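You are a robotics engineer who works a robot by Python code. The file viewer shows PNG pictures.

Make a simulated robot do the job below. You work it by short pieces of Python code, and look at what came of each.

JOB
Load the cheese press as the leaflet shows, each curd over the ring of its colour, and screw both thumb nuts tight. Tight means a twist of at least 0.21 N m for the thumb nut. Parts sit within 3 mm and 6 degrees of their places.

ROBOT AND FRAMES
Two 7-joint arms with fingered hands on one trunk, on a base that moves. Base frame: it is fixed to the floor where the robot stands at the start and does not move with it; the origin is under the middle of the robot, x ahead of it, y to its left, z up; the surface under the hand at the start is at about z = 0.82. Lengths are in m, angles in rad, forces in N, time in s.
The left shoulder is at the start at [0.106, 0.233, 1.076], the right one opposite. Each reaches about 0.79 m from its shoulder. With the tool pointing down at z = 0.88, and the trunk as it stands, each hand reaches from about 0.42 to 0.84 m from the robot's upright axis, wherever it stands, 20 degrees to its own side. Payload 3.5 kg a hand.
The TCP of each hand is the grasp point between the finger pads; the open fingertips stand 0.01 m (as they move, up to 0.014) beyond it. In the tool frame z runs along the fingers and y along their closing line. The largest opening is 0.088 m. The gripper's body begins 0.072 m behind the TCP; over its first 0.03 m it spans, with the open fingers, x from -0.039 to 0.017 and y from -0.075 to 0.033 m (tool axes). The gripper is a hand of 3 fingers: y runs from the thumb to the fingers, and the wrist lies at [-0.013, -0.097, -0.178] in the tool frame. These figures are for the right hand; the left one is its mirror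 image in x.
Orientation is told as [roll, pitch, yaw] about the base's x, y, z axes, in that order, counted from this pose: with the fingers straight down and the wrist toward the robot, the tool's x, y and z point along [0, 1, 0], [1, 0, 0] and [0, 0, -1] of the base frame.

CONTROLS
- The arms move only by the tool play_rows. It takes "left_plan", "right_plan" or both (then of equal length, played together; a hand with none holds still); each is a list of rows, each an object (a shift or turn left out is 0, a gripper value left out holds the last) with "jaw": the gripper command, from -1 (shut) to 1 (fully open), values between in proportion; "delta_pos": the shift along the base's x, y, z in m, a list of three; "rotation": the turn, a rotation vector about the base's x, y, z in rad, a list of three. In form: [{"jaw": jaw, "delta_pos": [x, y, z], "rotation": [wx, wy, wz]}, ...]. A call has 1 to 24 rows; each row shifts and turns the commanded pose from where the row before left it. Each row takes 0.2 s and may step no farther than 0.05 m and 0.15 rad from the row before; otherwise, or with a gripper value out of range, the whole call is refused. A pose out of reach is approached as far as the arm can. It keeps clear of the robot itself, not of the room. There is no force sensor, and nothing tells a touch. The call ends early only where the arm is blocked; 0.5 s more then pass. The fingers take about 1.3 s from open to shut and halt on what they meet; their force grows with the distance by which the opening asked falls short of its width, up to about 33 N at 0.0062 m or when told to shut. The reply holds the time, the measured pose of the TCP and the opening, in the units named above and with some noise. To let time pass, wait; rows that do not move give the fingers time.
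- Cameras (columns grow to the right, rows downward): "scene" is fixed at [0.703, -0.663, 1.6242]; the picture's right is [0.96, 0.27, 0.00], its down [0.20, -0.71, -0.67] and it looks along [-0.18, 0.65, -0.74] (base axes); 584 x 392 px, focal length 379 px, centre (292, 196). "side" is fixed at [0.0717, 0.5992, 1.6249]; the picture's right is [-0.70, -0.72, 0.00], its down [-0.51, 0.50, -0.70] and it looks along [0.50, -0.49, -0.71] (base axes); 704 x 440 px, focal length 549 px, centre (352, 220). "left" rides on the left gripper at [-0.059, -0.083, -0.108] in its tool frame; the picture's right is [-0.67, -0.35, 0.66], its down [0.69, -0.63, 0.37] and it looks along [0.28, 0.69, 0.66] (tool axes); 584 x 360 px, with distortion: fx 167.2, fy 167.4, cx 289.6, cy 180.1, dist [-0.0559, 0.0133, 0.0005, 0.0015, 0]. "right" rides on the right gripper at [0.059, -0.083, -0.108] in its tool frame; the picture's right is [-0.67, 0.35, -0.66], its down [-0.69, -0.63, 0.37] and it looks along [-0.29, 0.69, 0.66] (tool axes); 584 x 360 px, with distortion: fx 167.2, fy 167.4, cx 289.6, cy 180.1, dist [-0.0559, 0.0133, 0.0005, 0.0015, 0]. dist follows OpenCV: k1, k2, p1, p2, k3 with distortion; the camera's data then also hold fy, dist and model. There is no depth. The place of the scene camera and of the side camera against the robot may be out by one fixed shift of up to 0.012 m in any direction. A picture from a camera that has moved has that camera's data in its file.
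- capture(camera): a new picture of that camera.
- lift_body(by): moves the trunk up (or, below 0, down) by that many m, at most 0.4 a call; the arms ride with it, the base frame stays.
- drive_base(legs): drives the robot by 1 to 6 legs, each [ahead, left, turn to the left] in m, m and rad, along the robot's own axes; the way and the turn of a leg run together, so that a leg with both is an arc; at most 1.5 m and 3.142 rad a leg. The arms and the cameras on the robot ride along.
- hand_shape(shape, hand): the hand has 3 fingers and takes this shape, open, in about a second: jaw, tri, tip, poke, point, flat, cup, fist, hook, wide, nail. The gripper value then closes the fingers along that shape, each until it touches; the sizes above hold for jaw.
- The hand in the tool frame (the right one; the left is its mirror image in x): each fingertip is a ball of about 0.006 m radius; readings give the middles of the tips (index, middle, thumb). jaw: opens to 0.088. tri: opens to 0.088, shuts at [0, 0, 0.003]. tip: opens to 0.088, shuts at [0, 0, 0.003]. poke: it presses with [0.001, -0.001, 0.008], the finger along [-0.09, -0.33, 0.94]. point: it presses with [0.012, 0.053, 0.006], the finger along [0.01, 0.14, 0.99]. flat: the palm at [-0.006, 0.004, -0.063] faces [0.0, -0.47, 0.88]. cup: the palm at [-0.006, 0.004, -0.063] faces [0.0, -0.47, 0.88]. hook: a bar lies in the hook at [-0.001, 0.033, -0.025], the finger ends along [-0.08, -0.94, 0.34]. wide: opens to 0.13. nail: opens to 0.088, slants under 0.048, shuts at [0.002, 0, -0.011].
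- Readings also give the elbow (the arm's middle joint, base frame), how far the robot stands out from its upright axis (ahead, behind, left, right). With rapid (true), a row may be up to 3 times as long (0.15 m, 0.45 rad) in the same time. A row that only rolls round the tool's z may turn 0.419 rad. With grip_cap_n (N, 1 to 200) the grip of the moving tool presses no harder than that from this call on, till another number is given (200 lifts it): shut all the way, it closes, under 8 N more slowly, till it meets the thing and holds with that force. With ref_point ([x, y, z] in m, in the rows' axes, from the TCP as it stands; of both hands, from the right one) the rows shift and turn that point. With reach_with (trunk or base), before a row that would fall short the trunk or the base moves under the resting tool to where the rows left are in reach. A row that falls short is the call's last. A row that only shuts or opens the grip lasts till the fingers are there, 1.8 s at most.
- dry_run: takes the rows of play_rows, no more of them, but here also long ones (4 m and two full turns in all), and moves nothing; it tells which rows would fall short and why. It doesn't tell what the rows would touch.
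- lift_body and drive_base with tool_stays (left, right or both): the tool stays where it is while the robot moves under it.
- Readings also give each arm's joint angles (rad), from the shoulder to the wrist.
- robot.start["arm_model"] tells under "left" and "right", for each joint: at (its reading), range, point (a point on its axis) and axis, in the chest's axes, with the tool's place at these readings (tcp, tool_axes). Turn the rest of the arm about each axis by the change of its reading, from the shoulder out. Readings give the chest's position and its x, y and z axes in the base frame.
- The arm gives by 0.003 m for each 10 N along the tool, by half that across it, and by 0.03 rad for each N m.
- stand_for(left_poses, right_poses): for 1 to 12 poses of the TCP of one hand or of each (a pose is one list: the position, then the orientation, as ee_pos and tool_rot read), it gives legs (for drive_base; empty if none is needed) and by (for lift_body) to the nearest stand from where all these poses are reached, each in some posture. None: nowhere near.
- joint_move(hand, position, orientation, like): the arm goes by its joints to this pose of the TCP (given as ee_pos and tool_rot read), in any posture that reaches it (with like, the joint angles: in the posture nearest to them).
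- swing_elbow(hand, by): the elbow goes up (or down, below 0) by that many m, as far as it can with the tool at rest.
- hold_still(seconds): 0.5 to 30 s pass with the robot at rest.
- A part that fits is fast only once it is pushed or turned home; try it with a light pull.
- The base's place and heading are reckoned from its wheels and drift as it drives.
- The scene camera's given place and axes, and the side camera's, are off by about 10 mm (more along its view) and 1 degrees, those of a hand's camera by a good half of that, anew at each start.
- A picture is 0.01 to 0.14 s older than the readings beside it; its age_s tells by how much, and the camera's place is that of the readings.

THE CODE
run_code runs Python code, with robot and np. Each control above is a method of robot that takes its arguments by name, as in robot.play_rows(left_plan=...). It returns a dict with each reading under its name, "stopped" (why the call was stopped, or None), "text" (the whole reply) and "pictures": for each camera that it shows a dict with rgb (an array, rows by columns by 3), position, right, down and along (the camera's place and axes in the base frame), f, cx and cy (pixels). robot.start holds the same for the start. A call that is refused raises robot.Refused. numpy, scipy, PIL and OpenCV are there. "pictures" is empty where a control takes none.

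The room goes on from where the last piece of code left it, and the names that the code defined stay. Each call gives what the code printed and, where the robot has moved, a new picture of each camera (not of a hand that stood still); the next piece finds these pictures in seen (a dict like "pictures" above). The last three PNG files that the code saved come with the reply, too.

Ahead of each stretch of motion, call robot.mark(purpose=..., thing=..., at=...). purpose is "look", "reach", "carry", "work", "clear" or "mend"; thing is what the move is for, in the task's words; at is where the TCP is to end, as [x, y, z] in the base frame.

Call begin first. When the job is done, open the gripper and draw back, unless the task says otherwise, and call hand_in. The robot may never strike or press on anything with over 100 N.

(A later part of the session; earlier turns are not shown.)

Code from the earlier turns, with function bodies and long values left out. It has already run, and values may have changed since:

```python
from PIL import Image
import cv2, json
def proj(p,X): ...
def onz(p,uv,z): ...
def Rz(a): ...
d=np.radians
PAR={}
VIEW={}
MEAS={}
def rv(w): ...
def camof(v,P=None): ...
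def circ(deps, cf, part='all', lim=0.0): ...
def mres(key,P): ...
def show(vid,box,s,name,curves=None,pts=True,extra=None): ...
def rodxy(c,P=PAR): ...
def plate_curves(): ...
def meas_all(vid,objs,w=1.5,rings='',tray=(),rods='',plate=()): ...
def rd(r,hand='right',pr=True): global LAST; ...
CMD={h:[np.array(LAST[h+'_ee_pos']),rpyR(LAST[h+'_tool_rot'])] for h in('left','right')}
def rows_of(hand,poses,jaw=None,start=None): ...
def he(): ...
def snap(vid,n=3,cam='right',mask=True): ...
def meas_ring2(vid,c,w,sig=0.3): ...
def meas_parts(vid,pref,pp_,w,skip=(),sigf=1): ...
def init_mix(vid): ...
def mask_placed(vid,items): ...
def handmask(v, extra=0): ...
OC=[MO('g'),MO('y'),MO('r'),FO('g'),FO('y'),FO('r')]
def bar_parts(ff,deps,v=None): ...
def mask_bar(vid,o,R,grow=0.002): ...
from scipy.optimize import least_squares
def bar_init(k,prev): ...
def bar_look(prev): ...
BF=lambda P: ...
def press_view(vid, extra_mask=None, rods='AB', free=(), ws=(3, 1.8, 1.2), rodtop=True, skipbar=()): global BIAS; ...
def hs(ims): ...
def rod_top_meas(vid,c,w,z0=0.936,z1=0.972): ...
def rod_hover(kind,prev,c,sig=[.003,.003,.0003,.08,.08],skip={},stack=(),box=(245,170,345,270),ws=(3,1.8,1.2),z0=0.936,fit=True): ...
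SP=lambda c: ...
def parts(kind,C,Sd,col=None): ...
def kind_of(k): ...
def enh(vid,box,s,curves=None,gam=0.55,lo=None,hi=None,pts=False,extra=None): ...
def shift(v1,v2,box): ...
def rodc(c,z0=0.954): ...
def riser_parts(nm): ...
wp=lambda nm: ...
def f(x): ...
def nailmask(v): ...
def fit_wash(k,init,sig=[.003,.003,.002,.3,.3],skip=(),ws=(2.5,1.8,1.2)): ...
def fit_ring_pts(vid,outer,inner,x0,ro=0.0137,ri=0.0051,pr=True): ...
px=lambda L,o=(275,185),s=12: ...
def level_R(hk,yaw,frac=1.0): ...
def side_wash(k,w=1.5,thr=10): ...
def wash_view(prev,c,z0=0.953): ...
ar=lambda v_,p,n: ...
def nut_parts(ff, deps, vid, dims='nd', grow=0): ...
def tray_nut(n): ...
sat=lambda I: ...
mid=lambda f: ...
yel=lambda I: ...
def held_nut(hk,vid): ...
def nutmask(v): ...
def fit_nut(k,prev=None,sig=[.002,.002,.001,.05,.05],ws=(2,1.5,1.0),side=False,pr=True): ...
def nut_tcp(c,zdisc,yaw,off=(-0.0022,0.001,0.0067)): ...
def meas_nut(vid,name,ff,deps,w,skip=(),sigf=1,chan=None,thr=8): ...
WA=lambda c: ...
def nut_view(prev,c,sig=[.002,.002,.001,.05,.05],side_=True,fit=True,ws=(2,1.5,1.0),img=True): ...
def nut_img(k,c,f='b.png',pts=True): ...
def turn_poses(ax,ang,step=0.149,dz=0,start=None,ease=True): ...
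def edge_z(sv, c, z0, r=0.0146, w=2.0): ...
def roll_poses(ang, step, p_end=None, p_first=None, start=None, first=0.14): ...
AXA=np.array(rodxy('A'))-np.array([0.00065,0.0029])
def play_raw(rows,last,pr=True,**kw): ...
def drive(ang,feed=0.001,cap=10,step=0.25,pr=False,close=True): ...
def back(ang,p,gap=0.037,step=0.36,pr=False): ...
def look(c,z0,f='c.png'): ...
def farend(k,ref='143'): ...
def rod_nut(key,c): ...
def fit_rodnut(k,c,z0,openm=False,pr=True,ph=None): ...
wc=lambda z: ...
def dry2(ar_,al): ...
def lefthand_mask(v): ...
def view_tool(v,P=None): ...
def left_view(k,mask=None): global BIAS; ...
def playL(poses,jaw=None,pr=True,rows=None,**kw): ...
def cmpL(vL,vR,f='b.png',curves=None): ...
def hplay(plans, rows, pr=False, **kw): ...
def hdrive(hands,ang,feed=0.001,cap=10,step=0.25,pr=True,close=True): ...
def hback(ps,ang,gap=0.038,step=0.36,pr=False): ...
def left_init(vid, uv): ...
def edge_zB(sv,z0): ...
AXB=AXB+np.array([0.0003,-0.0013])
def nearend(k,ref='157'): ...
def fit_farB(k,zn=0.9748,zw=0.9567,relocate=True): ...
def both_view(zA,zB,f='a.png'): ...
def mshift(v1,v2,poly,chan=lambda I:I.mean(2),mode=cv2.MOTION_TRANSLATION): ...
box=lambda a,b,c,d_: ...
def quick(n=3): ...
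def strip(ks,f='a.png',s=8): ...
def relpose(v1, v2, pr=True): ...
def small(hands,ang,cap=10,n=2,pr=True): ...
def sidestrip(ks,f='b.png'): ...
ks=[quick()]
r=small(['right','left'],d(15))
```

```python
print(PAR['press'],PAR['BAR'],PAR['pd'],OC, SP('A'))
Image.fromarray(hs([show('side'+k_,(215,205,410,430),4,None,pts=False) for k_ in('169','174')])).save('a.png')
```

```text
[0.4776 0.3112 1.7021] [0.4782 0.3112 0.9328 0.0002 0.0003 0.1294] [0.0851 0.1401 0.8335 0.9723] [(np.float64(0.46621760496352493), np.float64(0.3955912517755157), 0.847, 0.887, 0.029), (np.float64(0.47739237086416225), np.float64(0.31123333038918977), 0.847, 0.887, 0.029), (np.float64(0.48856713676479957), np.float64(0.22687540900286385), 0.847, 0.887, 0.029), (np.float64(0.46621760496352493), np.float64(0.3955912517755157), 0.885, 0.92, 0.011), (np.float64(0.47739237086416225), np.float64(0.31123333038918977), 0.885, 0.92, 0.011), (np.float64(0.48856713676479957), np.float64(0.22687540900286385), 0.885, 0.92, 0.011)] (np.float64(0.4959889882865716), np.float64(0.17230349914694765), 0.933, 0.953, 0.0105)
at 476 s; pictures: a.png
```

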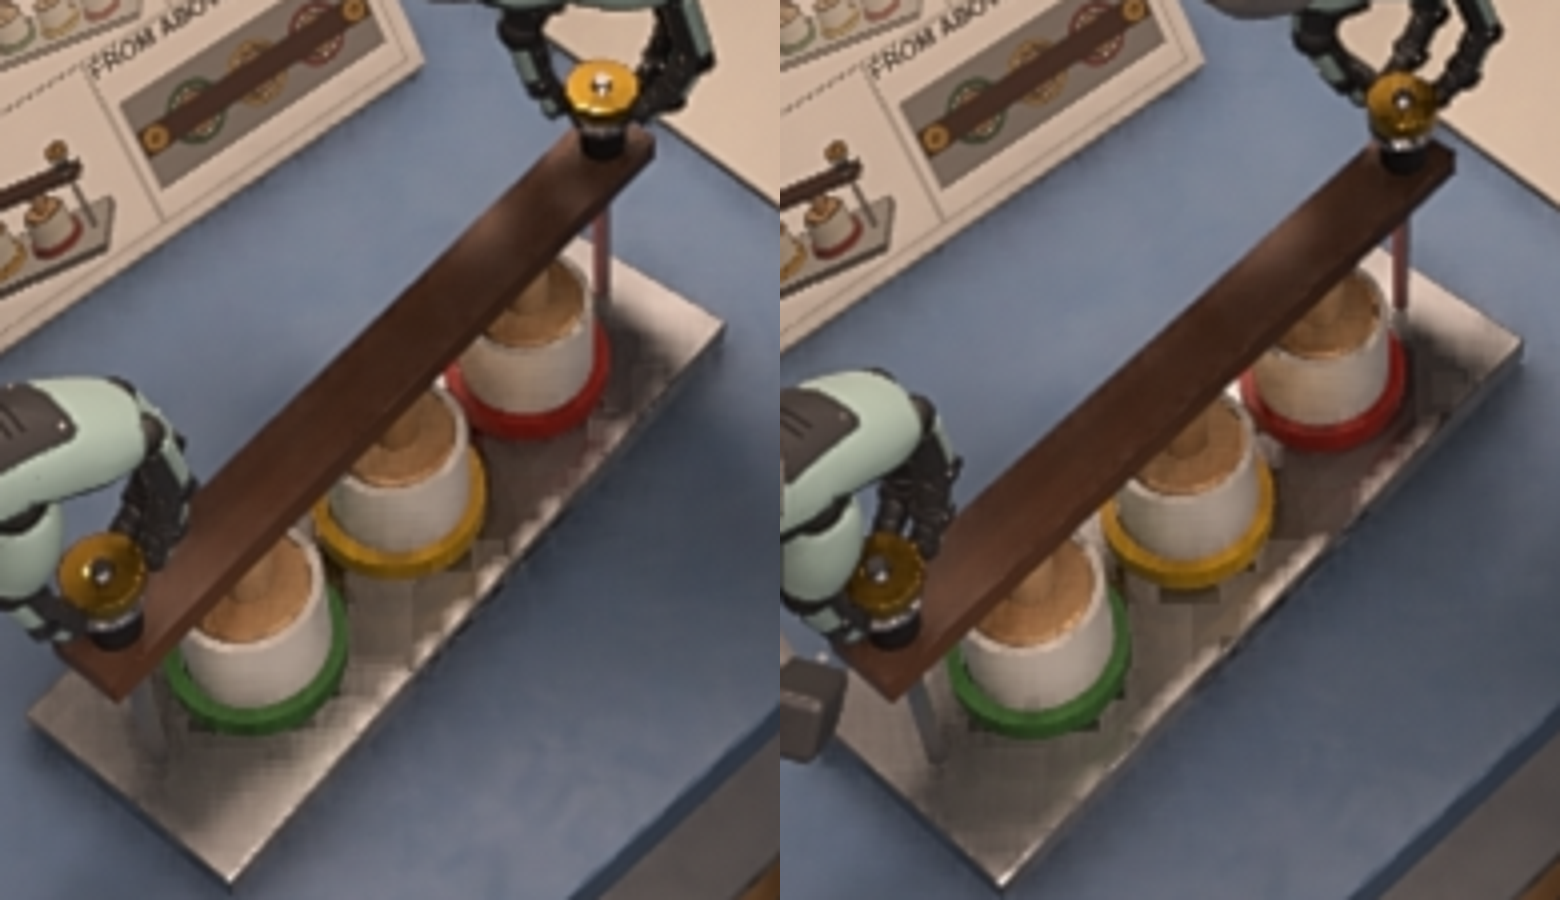

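```python
PRESS0=PAR['press'].copy(); BAR0=PAR['BAR'].copy(); OC0=list(OC); RA0=np.array(rodxy('A')); RB0=np.array(rodxy('B'))
def set_press(x):
    global OC
    Rm=Rz(x[2])[:2,:2]; tr=lambda p:PRESS0[:2]+x[:2]+Rm@(np.array(p)-PRESS0[:2])
    PAR['press'][:]=np.r_[tr(PRESS0[:2]),PRESS0[2]+x[2]]; PAR['BAR'][:]=BAR0; PAR['BAR'][:2]=tr(BAR0[:2]); PAR['BAR'][5]=BAR0[5]+x[2]
    OC=[(*tr(o[:2]),*o[2:]) for o in OC0]
def fit_press(vids,x0,ws=(2.5,1.5,1.0),pr=True):
    x=np.array(x0,float)
    for w in ws:
        set_press(x); keys=[]
        for vid in vids:
            v=VIEW[vid]
            for kk in [k_ for k_ in MEAS if k_[0]==vid]: MEAS.pop(kk)
            m0=v.get('mask',np.zeros(v['img'].shape[:2],bool)).copy(); v['mask']=m0.copy()
            o,R=BF(PAR); mask_bar(vid,o,R,0.001); mask_placed(vid,OC+[(*rodxy(c),0.933,0.99,0.024) for c in 'AB'])
            for c in 'gyr': meas_ring2(vid,c,w)
            meas_all(vid,(),w,plate=list(plate_curves()))
            v['mask']=m0.copy(); mask_placed(vid,[(*rodxy(c),0.945,0.99,0.02) for c in 'AB'])
            meas_parts(vid,'BAR',bar_parts(BF,['BAR'],v),w,skip=('H1','H-1'))
            v['mask']=m0; keys+=[k_ for k_ in MEAS if k_[0]==vid]
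        def f(y_):
            set_press(y_); return np.concatenate([mres(k_,PAR)*MEAS[k_]['s0']/MEAS[k_]['sig'] for k_ in keys])
        s=least_squares(f,x,loss='cauchy',f_scale=0.3,x_scale=[.001,.001,.005],diff_step=None); x=s.x
    set_press(x)
    if pr: print(vids,'x',(x*[1000,1000,57.3]).round(2),'A moved',((np.array(rodxy('A'))-RA0)*1000).round(1),'B moved',((np.array(rodxy('B'))-RB0)*1000).round(1),np.median(np.abs(s.fun)).round(2))
    return x
s=snap('scene174',3,'scene'); s['rv']='right174'
fit_press(['side163'],[0,0,0]); fit_press(['side169'],[0,0,0]); fit_press(['side151'] if 'side151' in VIEW else ['side150'],[0,0,0]); fit_press(['scene163'],[0,0,0])
fit_press(['scene174'],[-0.0055,-0.0005,-0.04])
XP=fit_press(['side174'],[-0.0055,-0.0005,-0.04])
show('side174',(215,205,410,430),5,'a.png')
vid='right174'; init_mix(vid); press_view(vid,extra_mask=[(*rodxy(c_),0.933,0.976,0.016) for c_ in 'AB'])
T,R=view_tool(vid); print('rod in tool',R.T@(np.r_[rodxy('A'),0.9655]-T))
show(vid,(150,150,400,360),4,'b.png',curves=[circ([],lambda P:(*rodxy('A',P),0.97,0.0148))])
```

```text
['side163'] x [ 1.68 -0.67  0.01] A moved [ 1.7 -0.7] B moved [ 1.6 -0.7] 0.09
['side169'] x [ 1.45 -0.7  -0.09] A moved [ 1.2 -0.7] B moved [ 1.7 -0.7] 0.08
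['side150'] x [ 0.98 -0.74  0.05] A moved [ 1.1 -0.7] B moved [ 0.9 -0.8] 0.08
['scene163'] x [ 1.13 -1.31 -0.13] A moved [ 0.8 -1.3] B moved [ 1.4 -1.3] 0.18
['scene174'] x [-4.32 -1.28 -2.23] A moved [-9.7 -1.9] B moved [ 1.1 -0.7] 0.22
['side174'] x [-3.75 -0.8  -2.52] A moved [-9.9 -1.5] B moved [ 2.4 -0.1] 0.09
right174 0.339 tcp [0.4986 0.1696 0.9654] [0.0003 0.0003 0.0003] bias [ 0.0032  0.0002 -0.0015 -0.0102  0.      0.0011]
rod in tool [-0.0121  0.0031 -0.0001]
at 476 s; pictures: a.png, b.png
```

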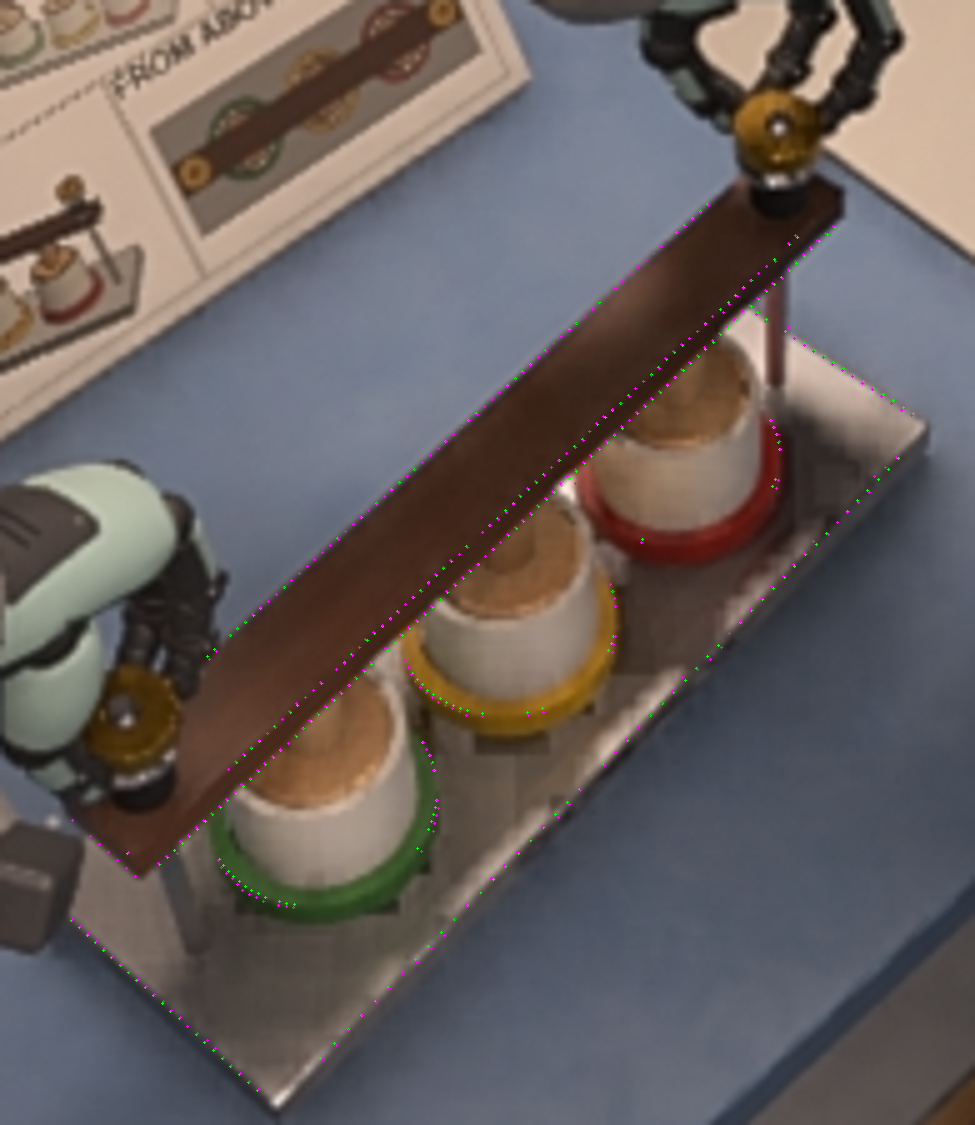

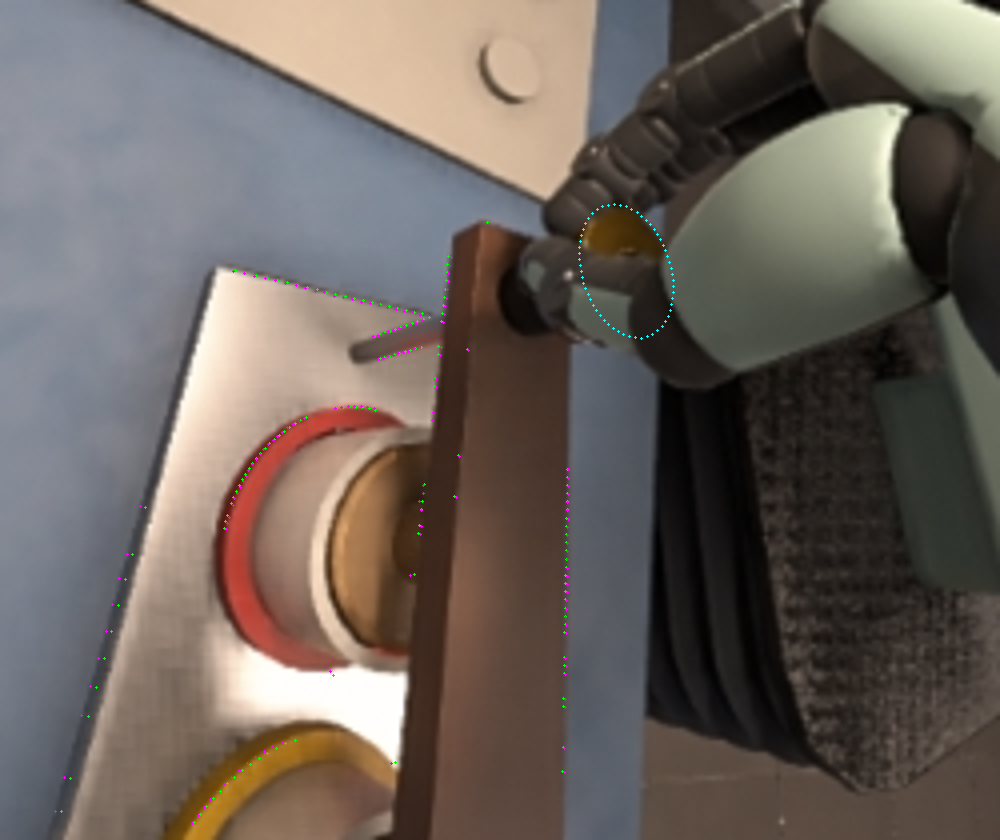

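```python
XP=XP-np.array([0.0011,-0.0007,0]); set_press(XP); print(np.array(rodxy('A'))-RA0,np.array(rodxy('B'))-RB0)
AXA2=AXA+np.array(rodxy('A'))-RA0
robot.mark(purpose='mend',thing='thumb nut',at=[float(rodxy('A')[0]),float(rodxy('A')[1]),0.967])
r=hback({'right':np.r_[AXA2,0.9664],'left':np.r_[AXB+[0.0005,0.0003],0.9668]},d(165),gap=0.044,pr=True)
k=quick(4)
x=fit_press(['side'+k],XP+[0.0011,-0.0007,0]); set_press(XP)
vid='right'+k; init_mix(vid); press_view(vid,extra_mask=[(*rodxy(c_),0.933,0.976,0.016) for c_ in 'AB'])
T,R=view_tool(vid); print('rod in tool',R.T@(np.r_[rodxy('A'),0.9655]-T))
fit_rodnut(k,'A',0.970,True)
strip([k,'170']); show(vid,(170,0,330,280),4,'b.png')
```

```text
[-0.011  -0.0008] [0.0013 0.0006]
right t 480.3 err mm [-1.1  2.7  1.3] rot [ 0.0078  0.0006 -0.0099] gap 0.0436 [[0.0046, 0.0282, 0.0031], [-0.0102, 0.0288, 0.0027], [0.0003, -0.0284, 0.0021]] elbow [0.3858, -0.1938, 1.208]
left t 480.3 err mm [-0.9 -0.6  2. ] rot [ 0.0037  0.0033 -0.0021] gap 0.0431 [[-0.0048, 0.0281, 0.0041], [0.0093, 0.0281, 0.0028], [0.0011, -0.0289, 0.0035]] elbow [0.2482, 0.4841, 1.3069]
['side175'] x [-3.47 -0.76 -2.51] A moved [-9.6 -1.4] B moved [ 2.6 -0.1] 0.17
right175 0.202 tcp [0.4832 0.1703 0.9666] [0.0003 0.0002 0.0003] bias [-0.0011  0.0016  0.0002  0.0074  0.0005 -0.01  ]
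rod in tool [-0.0007  0.002   0.0011]
175 [ 0.9708 -0.0492 -0.0002 -0.0001] tip [-0.0001  0.0002] top-tip mm -3.8 phase deg 27.2 0.26
at 480 s; pictures: scene, right, left, side, a.png, b.png
```

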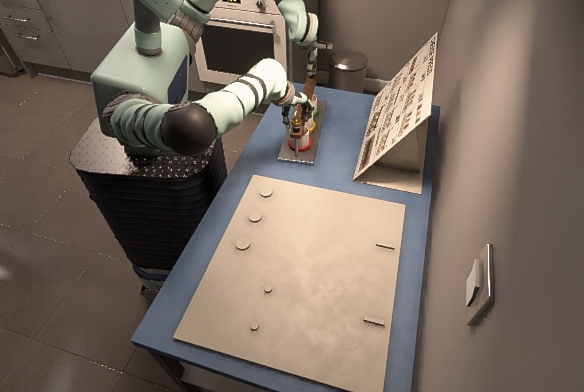

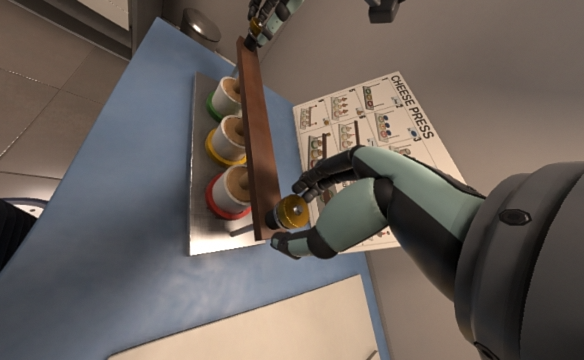

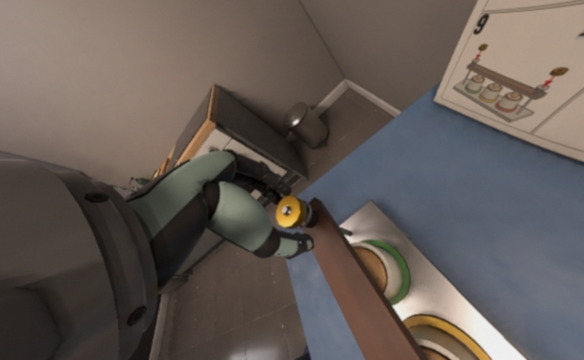

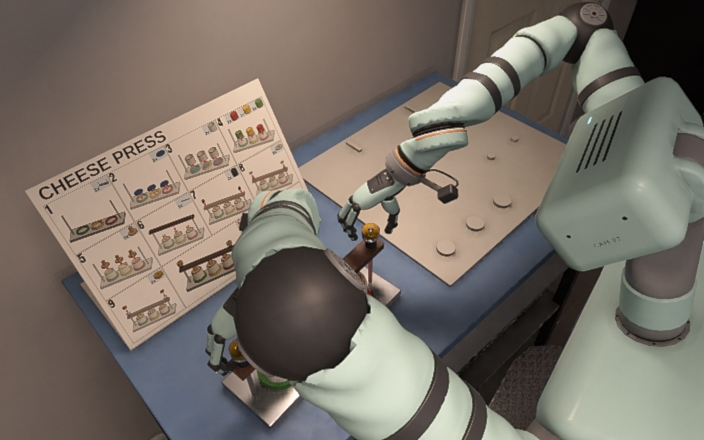

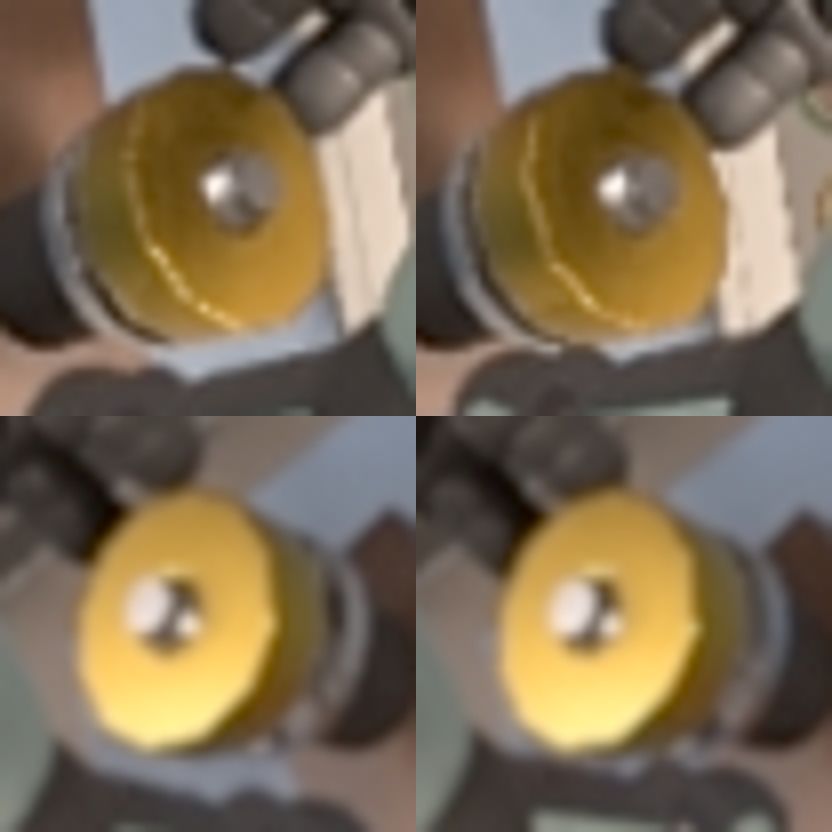

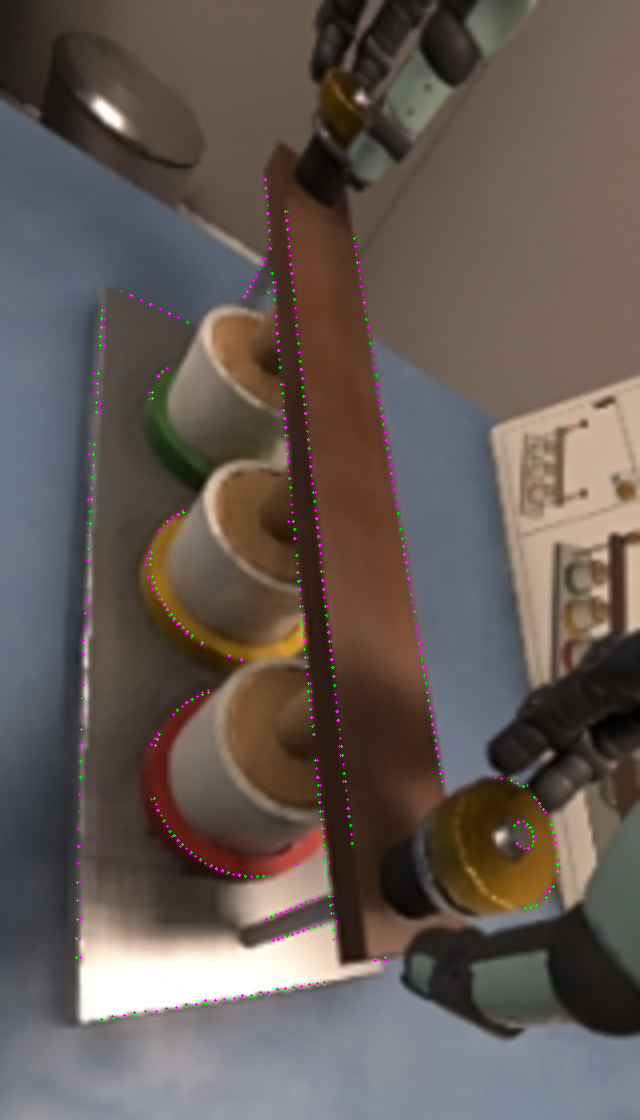

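```python
cR,RR=CMD['right']; cL,RL=CMD['left']
P={'right':[(cR+[0,0,0.001],RR)]*2,'left':[(cL+[0,0,0.0005],RL)]*2}
Rw={h:rows_of(h,P[h]) for h in P}
for h in P: Rw[h][1]={'jaw':-1.0}
r=hplay(P,Rw,True,grip_cap_n=16)
ks=[quick()]
cR,RR=CMD['right']; cL,RL=CMD['left']
dR=np.r_[AXA-AXA2,0]; dL=np.array([-0.0008,-0.0003,0])
P={'right':[(cR+dR*f,RR) for f in(0.15,0.45,0.8,1.0)],'left':[(cL+dL*f,RL) for f in(0.15,0.45,0.8,1.0)]}
r=hplay(P,{h:rows_of(h,P[h]) for h in P},True)
ks.append(quick()); k=ks[-1]
x=fit_press(['side'+k],[0.0005,-0.0007,-0.002]); XP=x-np.array([0.0011,-0.0007,0]); set_press(XP)
strip(['175']+ks); print(ks)
```

```text
right t 482.4 err mm [0.6 5.1 1. ] rot [ 0.0098  0.0017 -0.0129] gap 0.0224 [[0.0044, 0.0161, 0.0029], [-0.0098, 0.0139, 0.0032], [-0.0001, -0.0186, 0.002]] elbow [0.3858, -0.1938, 1.208]
left t 482.4 err mm [-0.2  0.1  1. ] rot [ 0.0017  0.0032 -0.0021] gap 0.0211 [[-0.0041, 0.0175, 0.0038], [0.0093, 0.0171, 0.0024], [-0.0007, -0.0174, 0.0022]] elbow [0.2482, 0.4841, 1.3069]
right t 483.7 err mm [-3.1  2.4  1.2] rot [ 0.0074  0.007  -0.0089] gap 0.0188 [[0.0049, 0.0139, 0.0027], [-0.0094, 0.0109, 0.0016], [0.0005, -0.0215, 0.0017]] elbow [0.3899, -0.1907, 1.2025]
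left t 483.7 err mm [-1.3  0.3  0.5] rot [ 0.0018  0.0022 -0.0021] gap 0.022 [[-0.0059, 0.0169, 0.0032], [0.0093, 0.0172, 0.0037], [-0.0007, -0.0174, 0.0022]] elbow [0.2471, 0.4797, 1.3037]
['side177'] x [-2.03 -0.92 -1.21] A moved [-5.  -1.3] B moved [ 0.9 -0.6] 0.16
['176', '177']
at 484 s; pictures: scene, right, left, side, a.png
```

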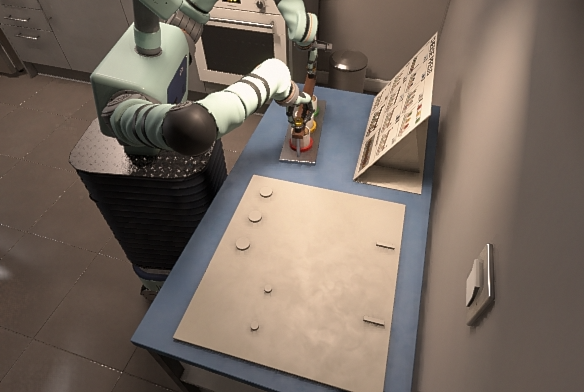

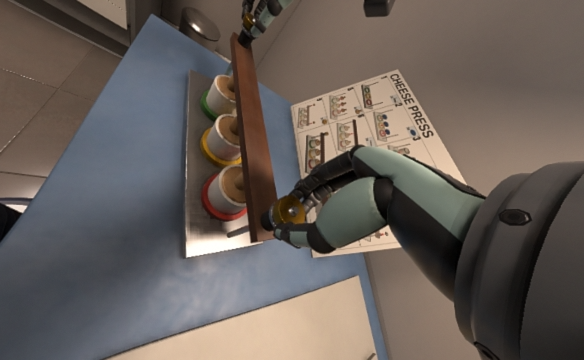

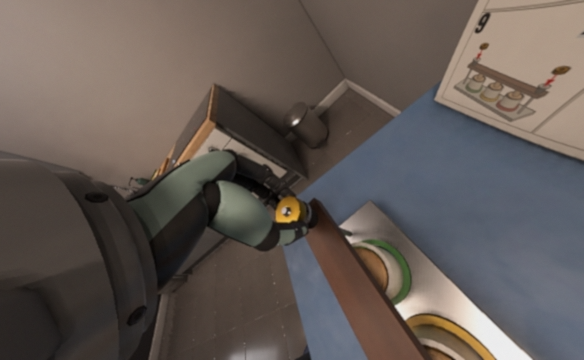

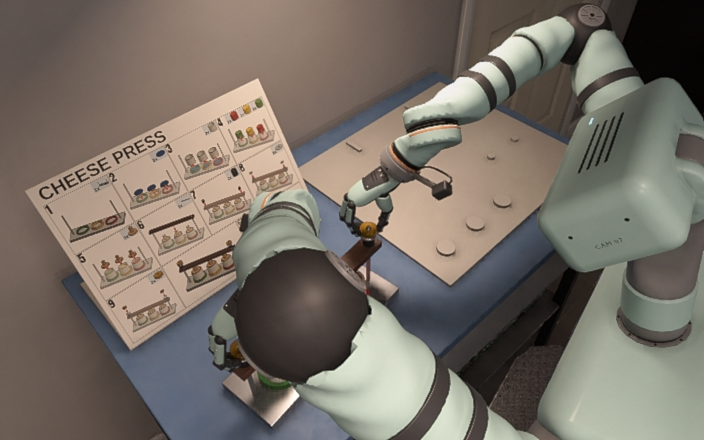

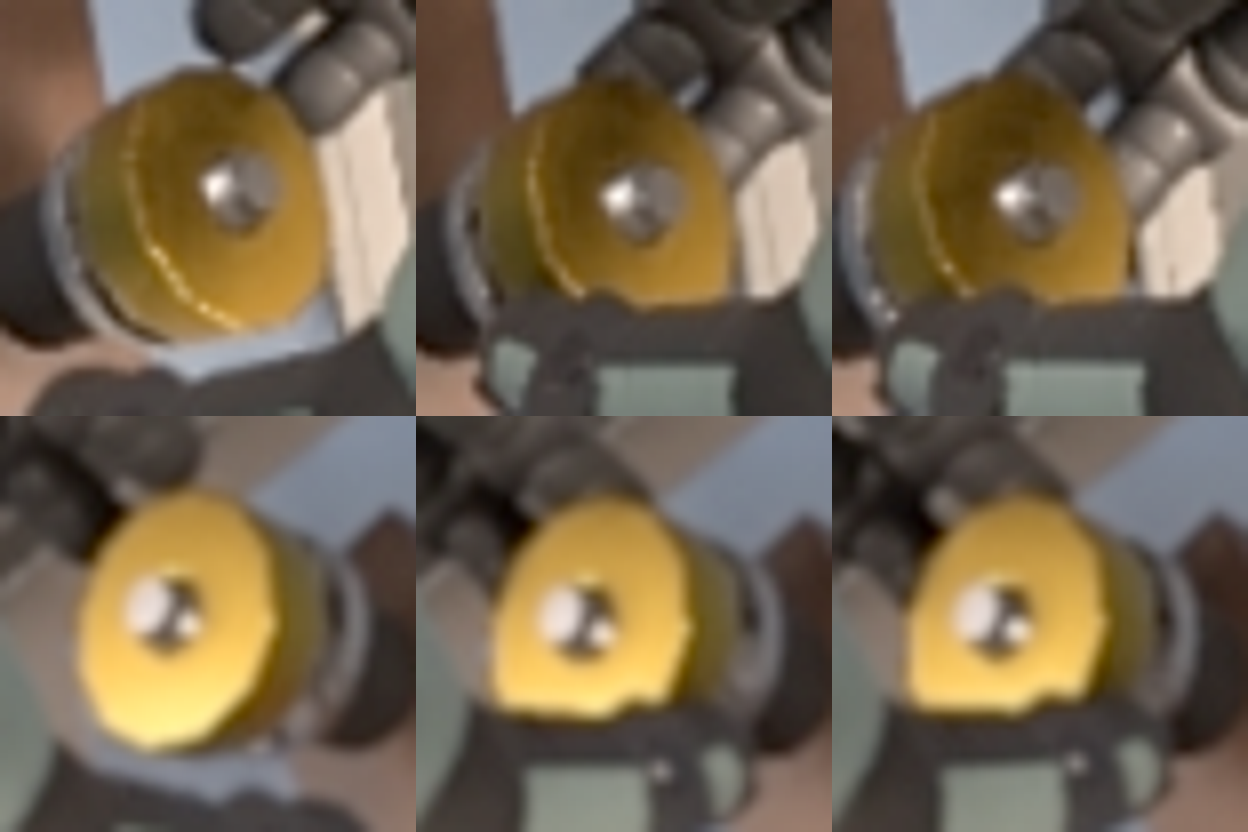

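```python
robot.mark(purpose='work',thing='thumb nut',at=[float(rodxy('B')[0]),float(rodxy('B')[1]),0.967])
def lstrip(ks,hand='left',f='a.png'):
    bx=(266,186,318,238) if hand=='left' else (268,186,320,238); s=min(10,1800/52/len(ks))
    Image.fromarray(hs([enh(hand+kk,bx,s,gam=0.7,lo=0,hi=220) for kk in ks])).save(f)
ks=['177']
r=small(['left'],d(20),cap=16,n=3); ks.append(quick())
lstrip(ks); print(ks)
```

```text
left t 484.8 err mm [-1.6 -0.6 -1.1] rot [ 0.0018  0.0026 -0.006 ] gap 0.022 [[-0.0038, 0.0184, 0.0031], [0.0102, 0.0158, 0.0029], [-0.0029, -0.0161, 0.0011]] elbow [0.2336, 0.5161, 1.3017]
['177', '178']
at 485 s; pictures: scene, left, side, a.png
```

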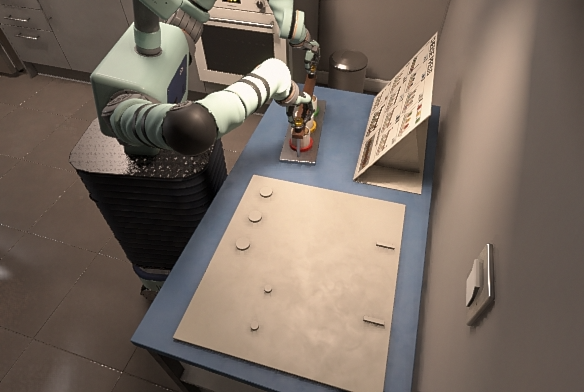

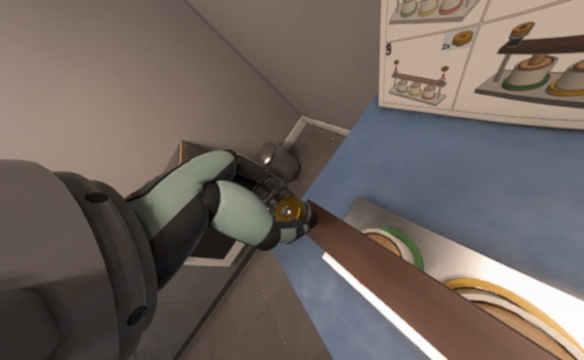

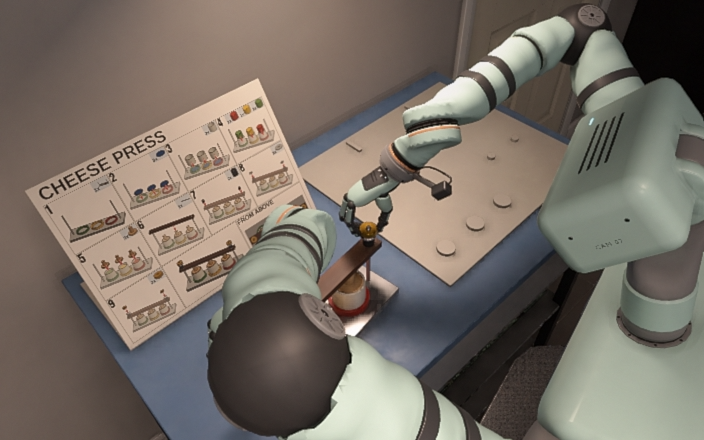

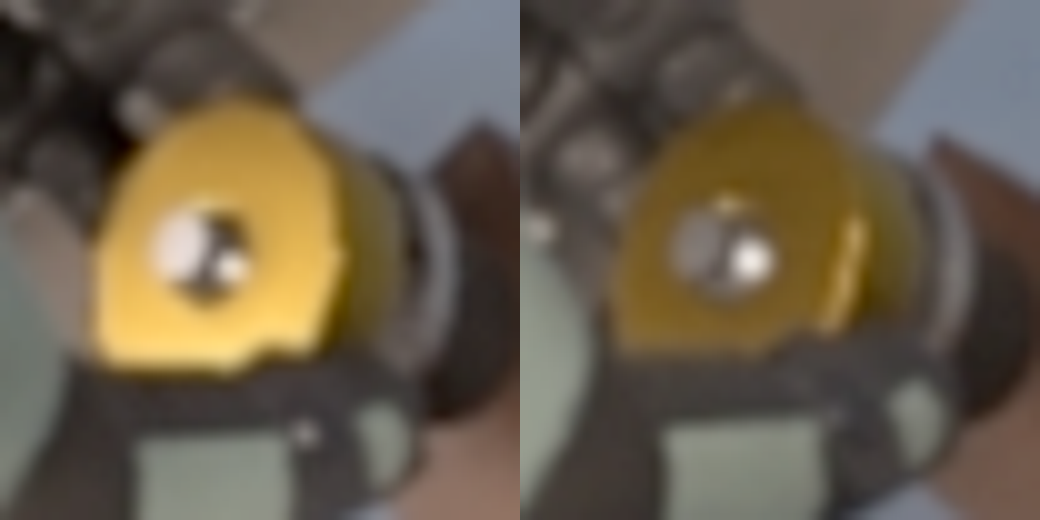

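```python
r=small(['left'],d(10),cap=16,n=2); ks.append(quick())
lstrip(ks); print(ks)
Image.fromarray(hs([enh('right'+kk,(225,0,275,55),9,gam=0.6,lo=0,hi=200) for kk in ks])).save('b.png')
```

```text
left t 485.6 err mm [-1.5 -0.3 -0.9] rot [ 0.0023 -0.0022 -0.0005] gap 0.0205 [[-0.0068, 0.0169, 0.0035], [0.0102, 0.0158, 0.0029], [-0.0018, -0.0162, 0.0023]] elbow [0.2277, 0.5451, 1.2891]
['177', '178', '179']
at 486 s; pictures: scene, left, side, a.png, b.png
```

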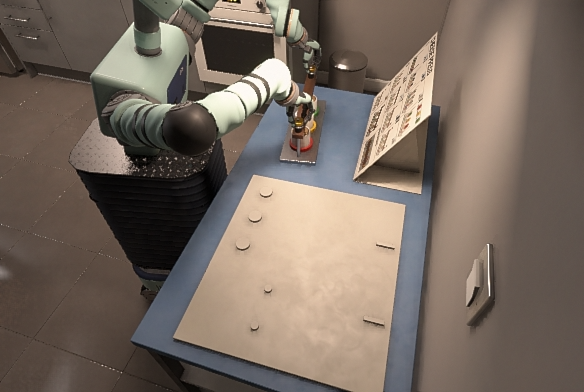

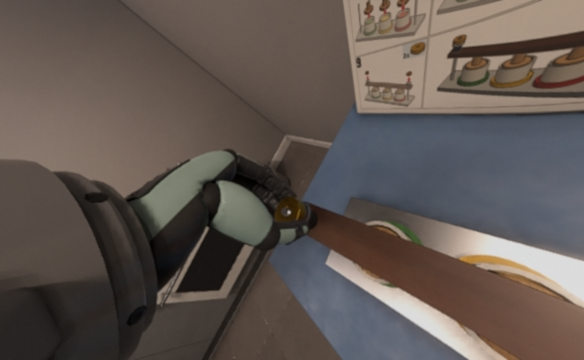

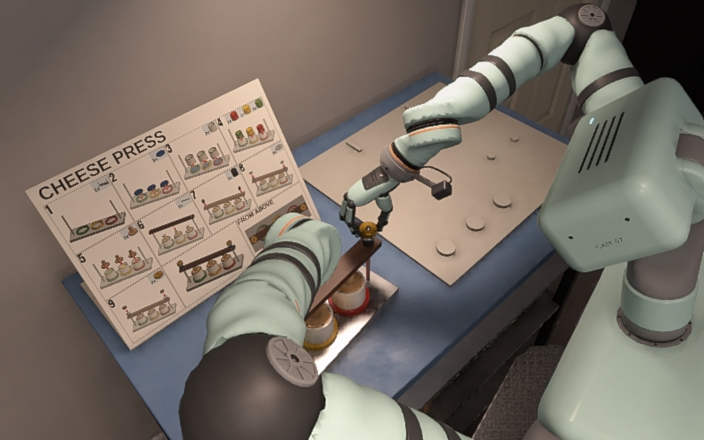

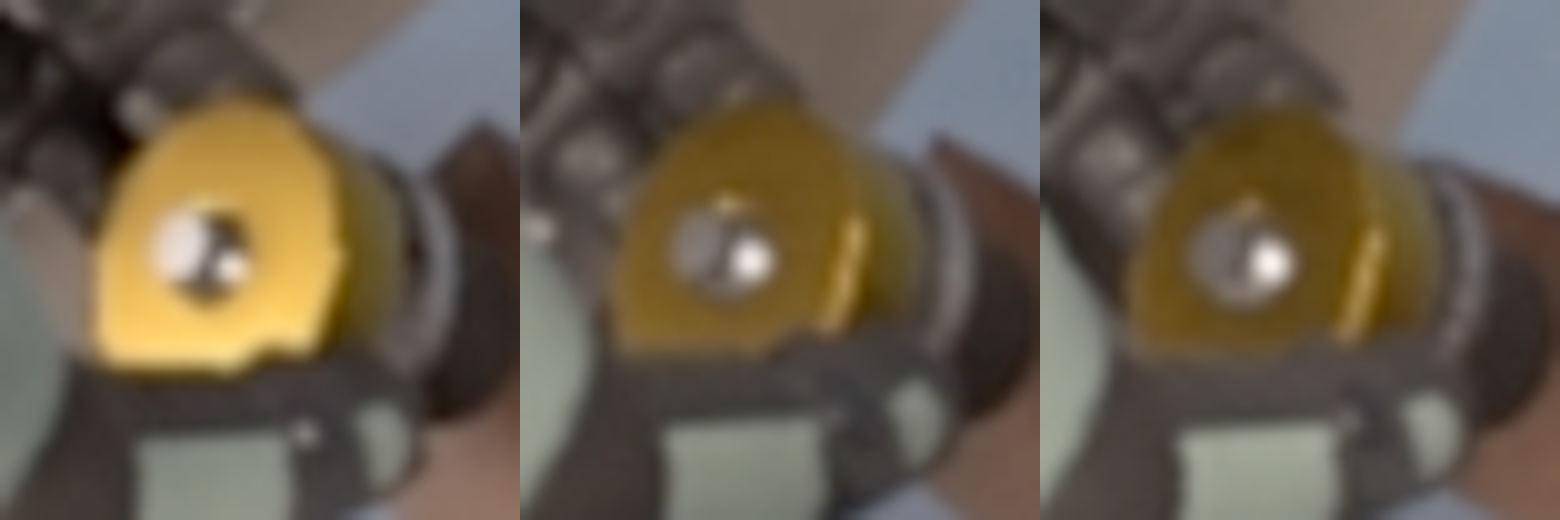

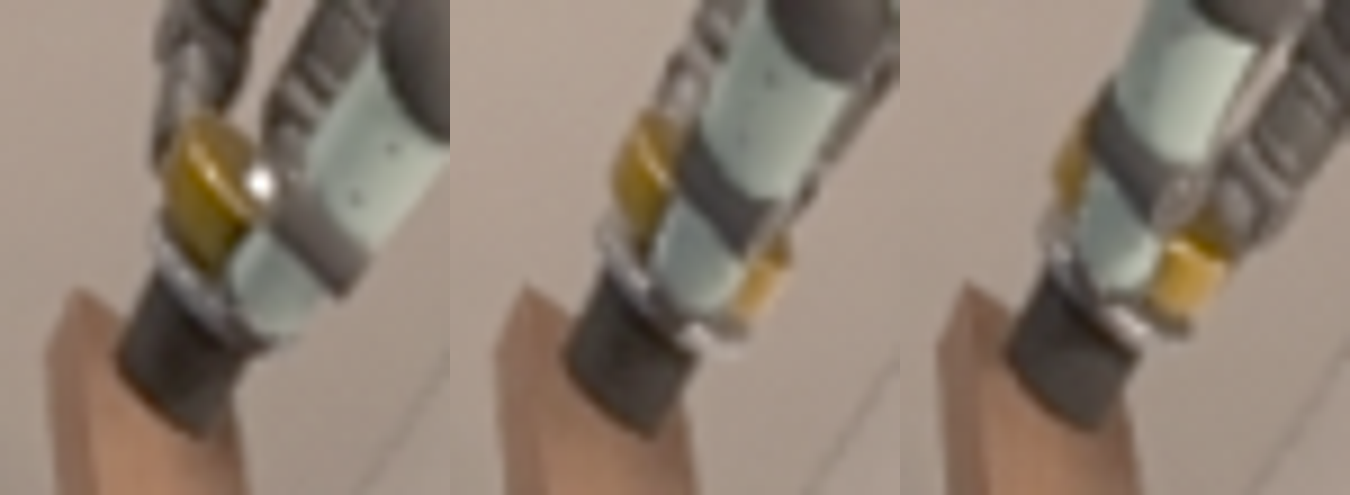

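```python
r=small(['left'],d(20),cap=16,n=3); ks.append(quick())
lstrip(ks); print(ks)
```

```text
left t 486.6 err mm [-1.5 -0.6 -1. ] rot [ 0.0014 -0.0071 -0.0024] gap 0.0202 [[-0.0062, 0.0163, 0.0041], [0.0102, 0.0158, 0.0029], [-0.0008, -0.0174, 0.0025]] elbow [0.2042, 0.5857, 1.2662]
['177', '178', '179', '180']
at 487 s; pictures: scene, left, side, a.png
```

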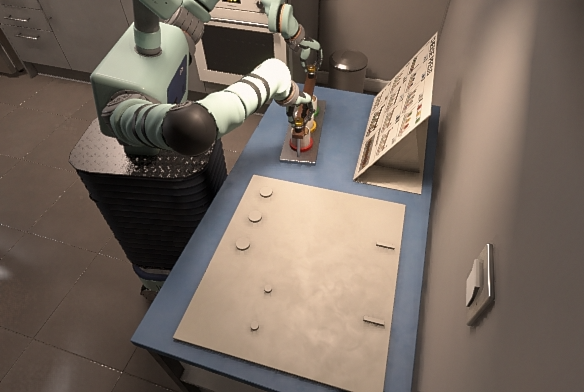

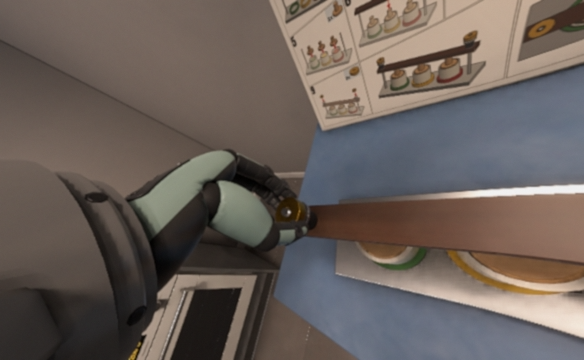

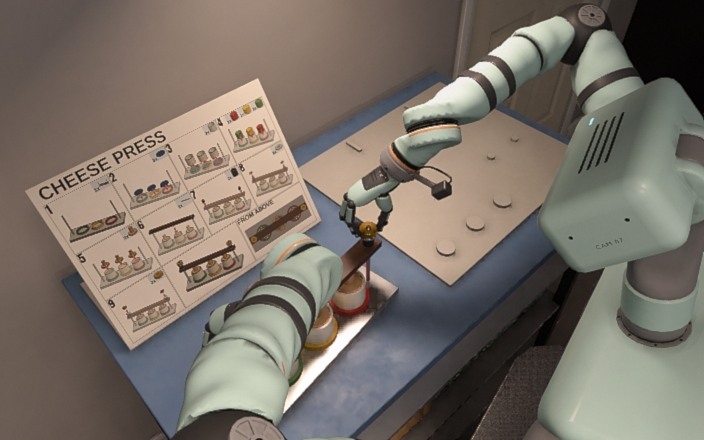

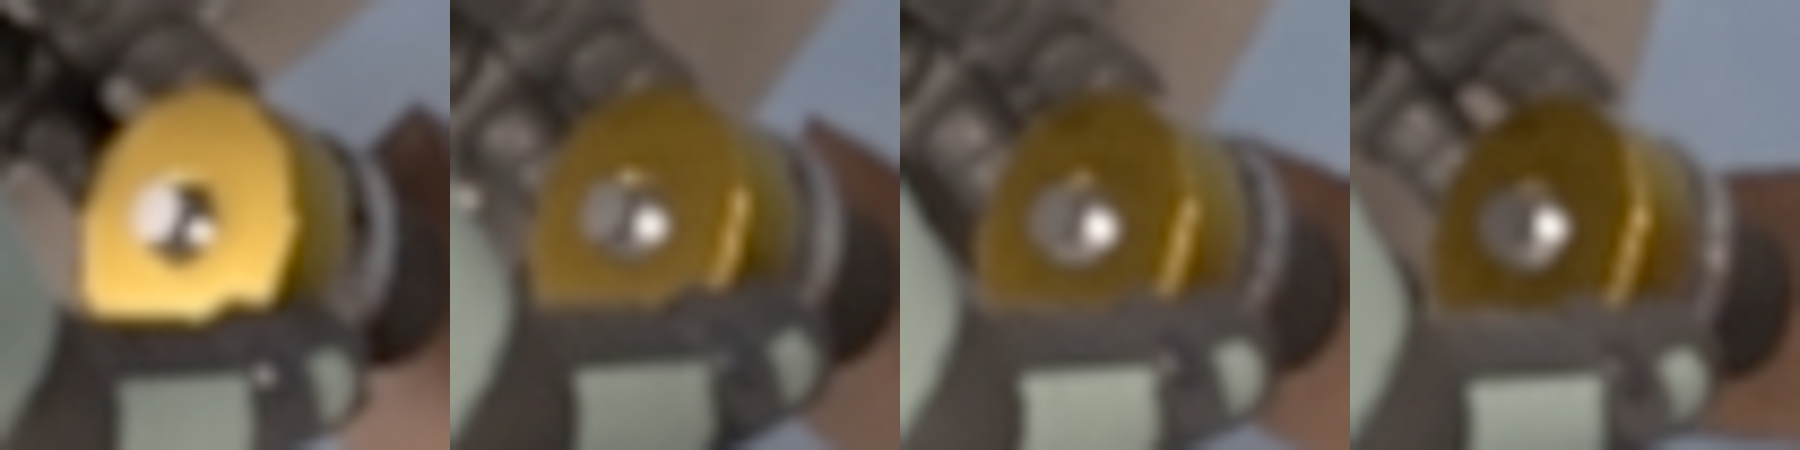

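```python
r=small(['left'],d(25),cap=16,n=3); ks.append(quick())
lstrip(ks[-3:]); print(ks)
```

```text
left t 487.6 err mm [-1.7 -1.9  0.1] rot [ 0.0044 -0.0005 -0.0011] gap 0.0202 [[-0.0053, 0.0161, 0.003], [0.0102, 0.0158, 0.0029], [-0.0008, -0.0174, 0.0025]] elbow [0.1746, 0.6268, 1.2334]
['177', '178', '179', '180', '181']
at 488 s; pictures: scene, left, side, a.png
```

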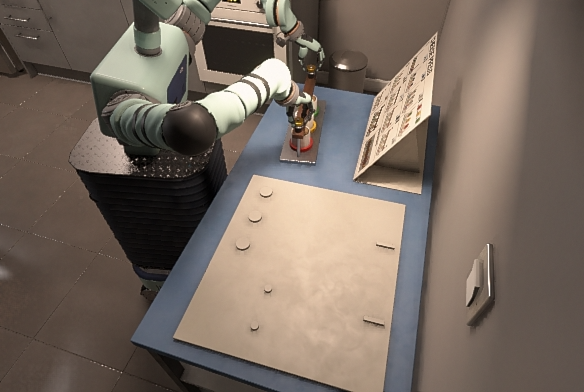

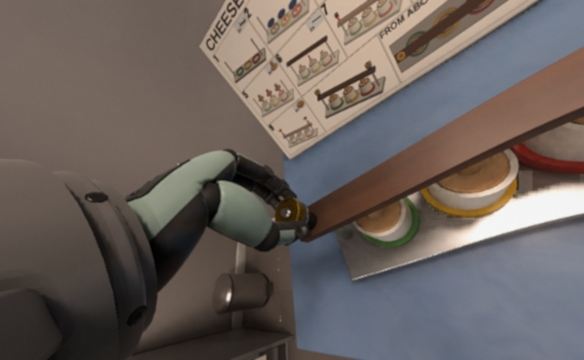

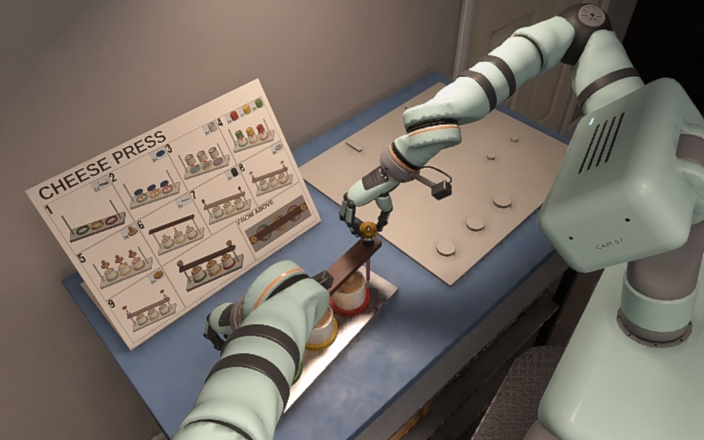

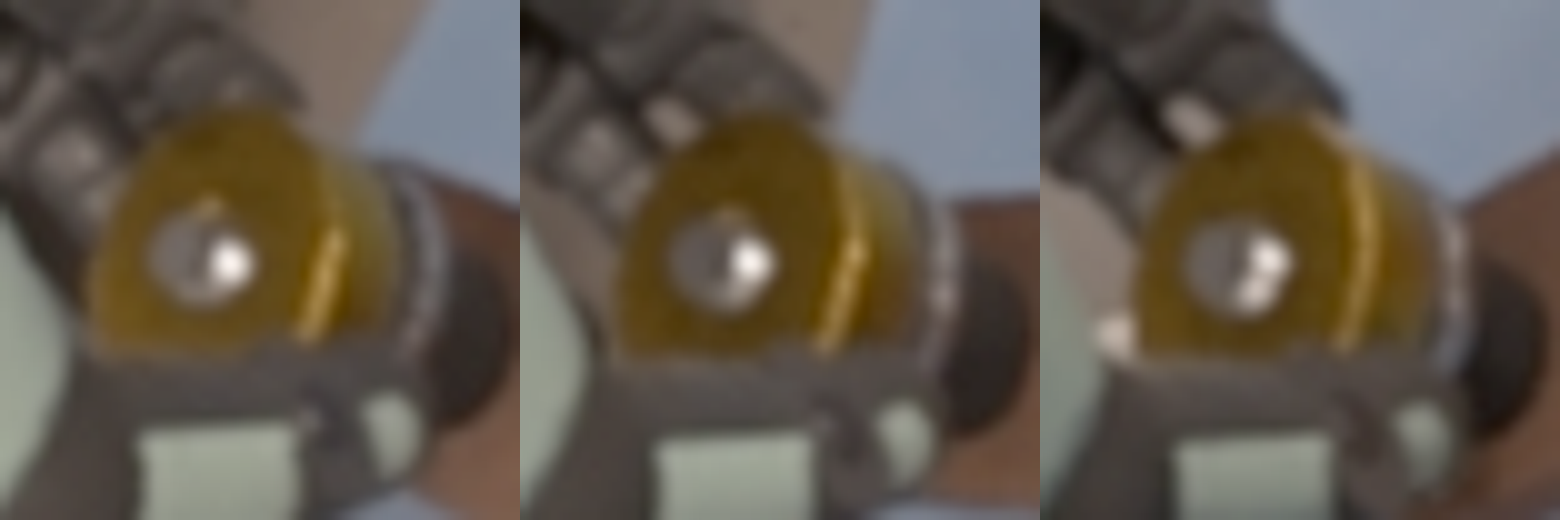

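```python
r=small(['left'],d(25),cap=16,n=3); ks.append(quick())
lstrip(ks[-3:]); print(ks)
Image.fromarray(hs([enh('right'+kk,(225,0,275,55),11,gam=0.6,lo=0,hi=200) for kk in ks[-2:]])).save('b.png')
```

```text
left t 488.6 err mm [-2.2 -1.7  0.2] rot [-0.0014 -0.0049  0.0023] gap 0.0207 [[-0.0053, 0.0161, 0.003], [0.0102, 0.0158, 0.0029], [-0.0008, -0.0174, 0.0025]] elbow [0.15, 0.6546, 1.2082]
['177', '178', '179', '180', '181', '182']
at 489 s; pictures: scene, left, side, a.png, b.png
```

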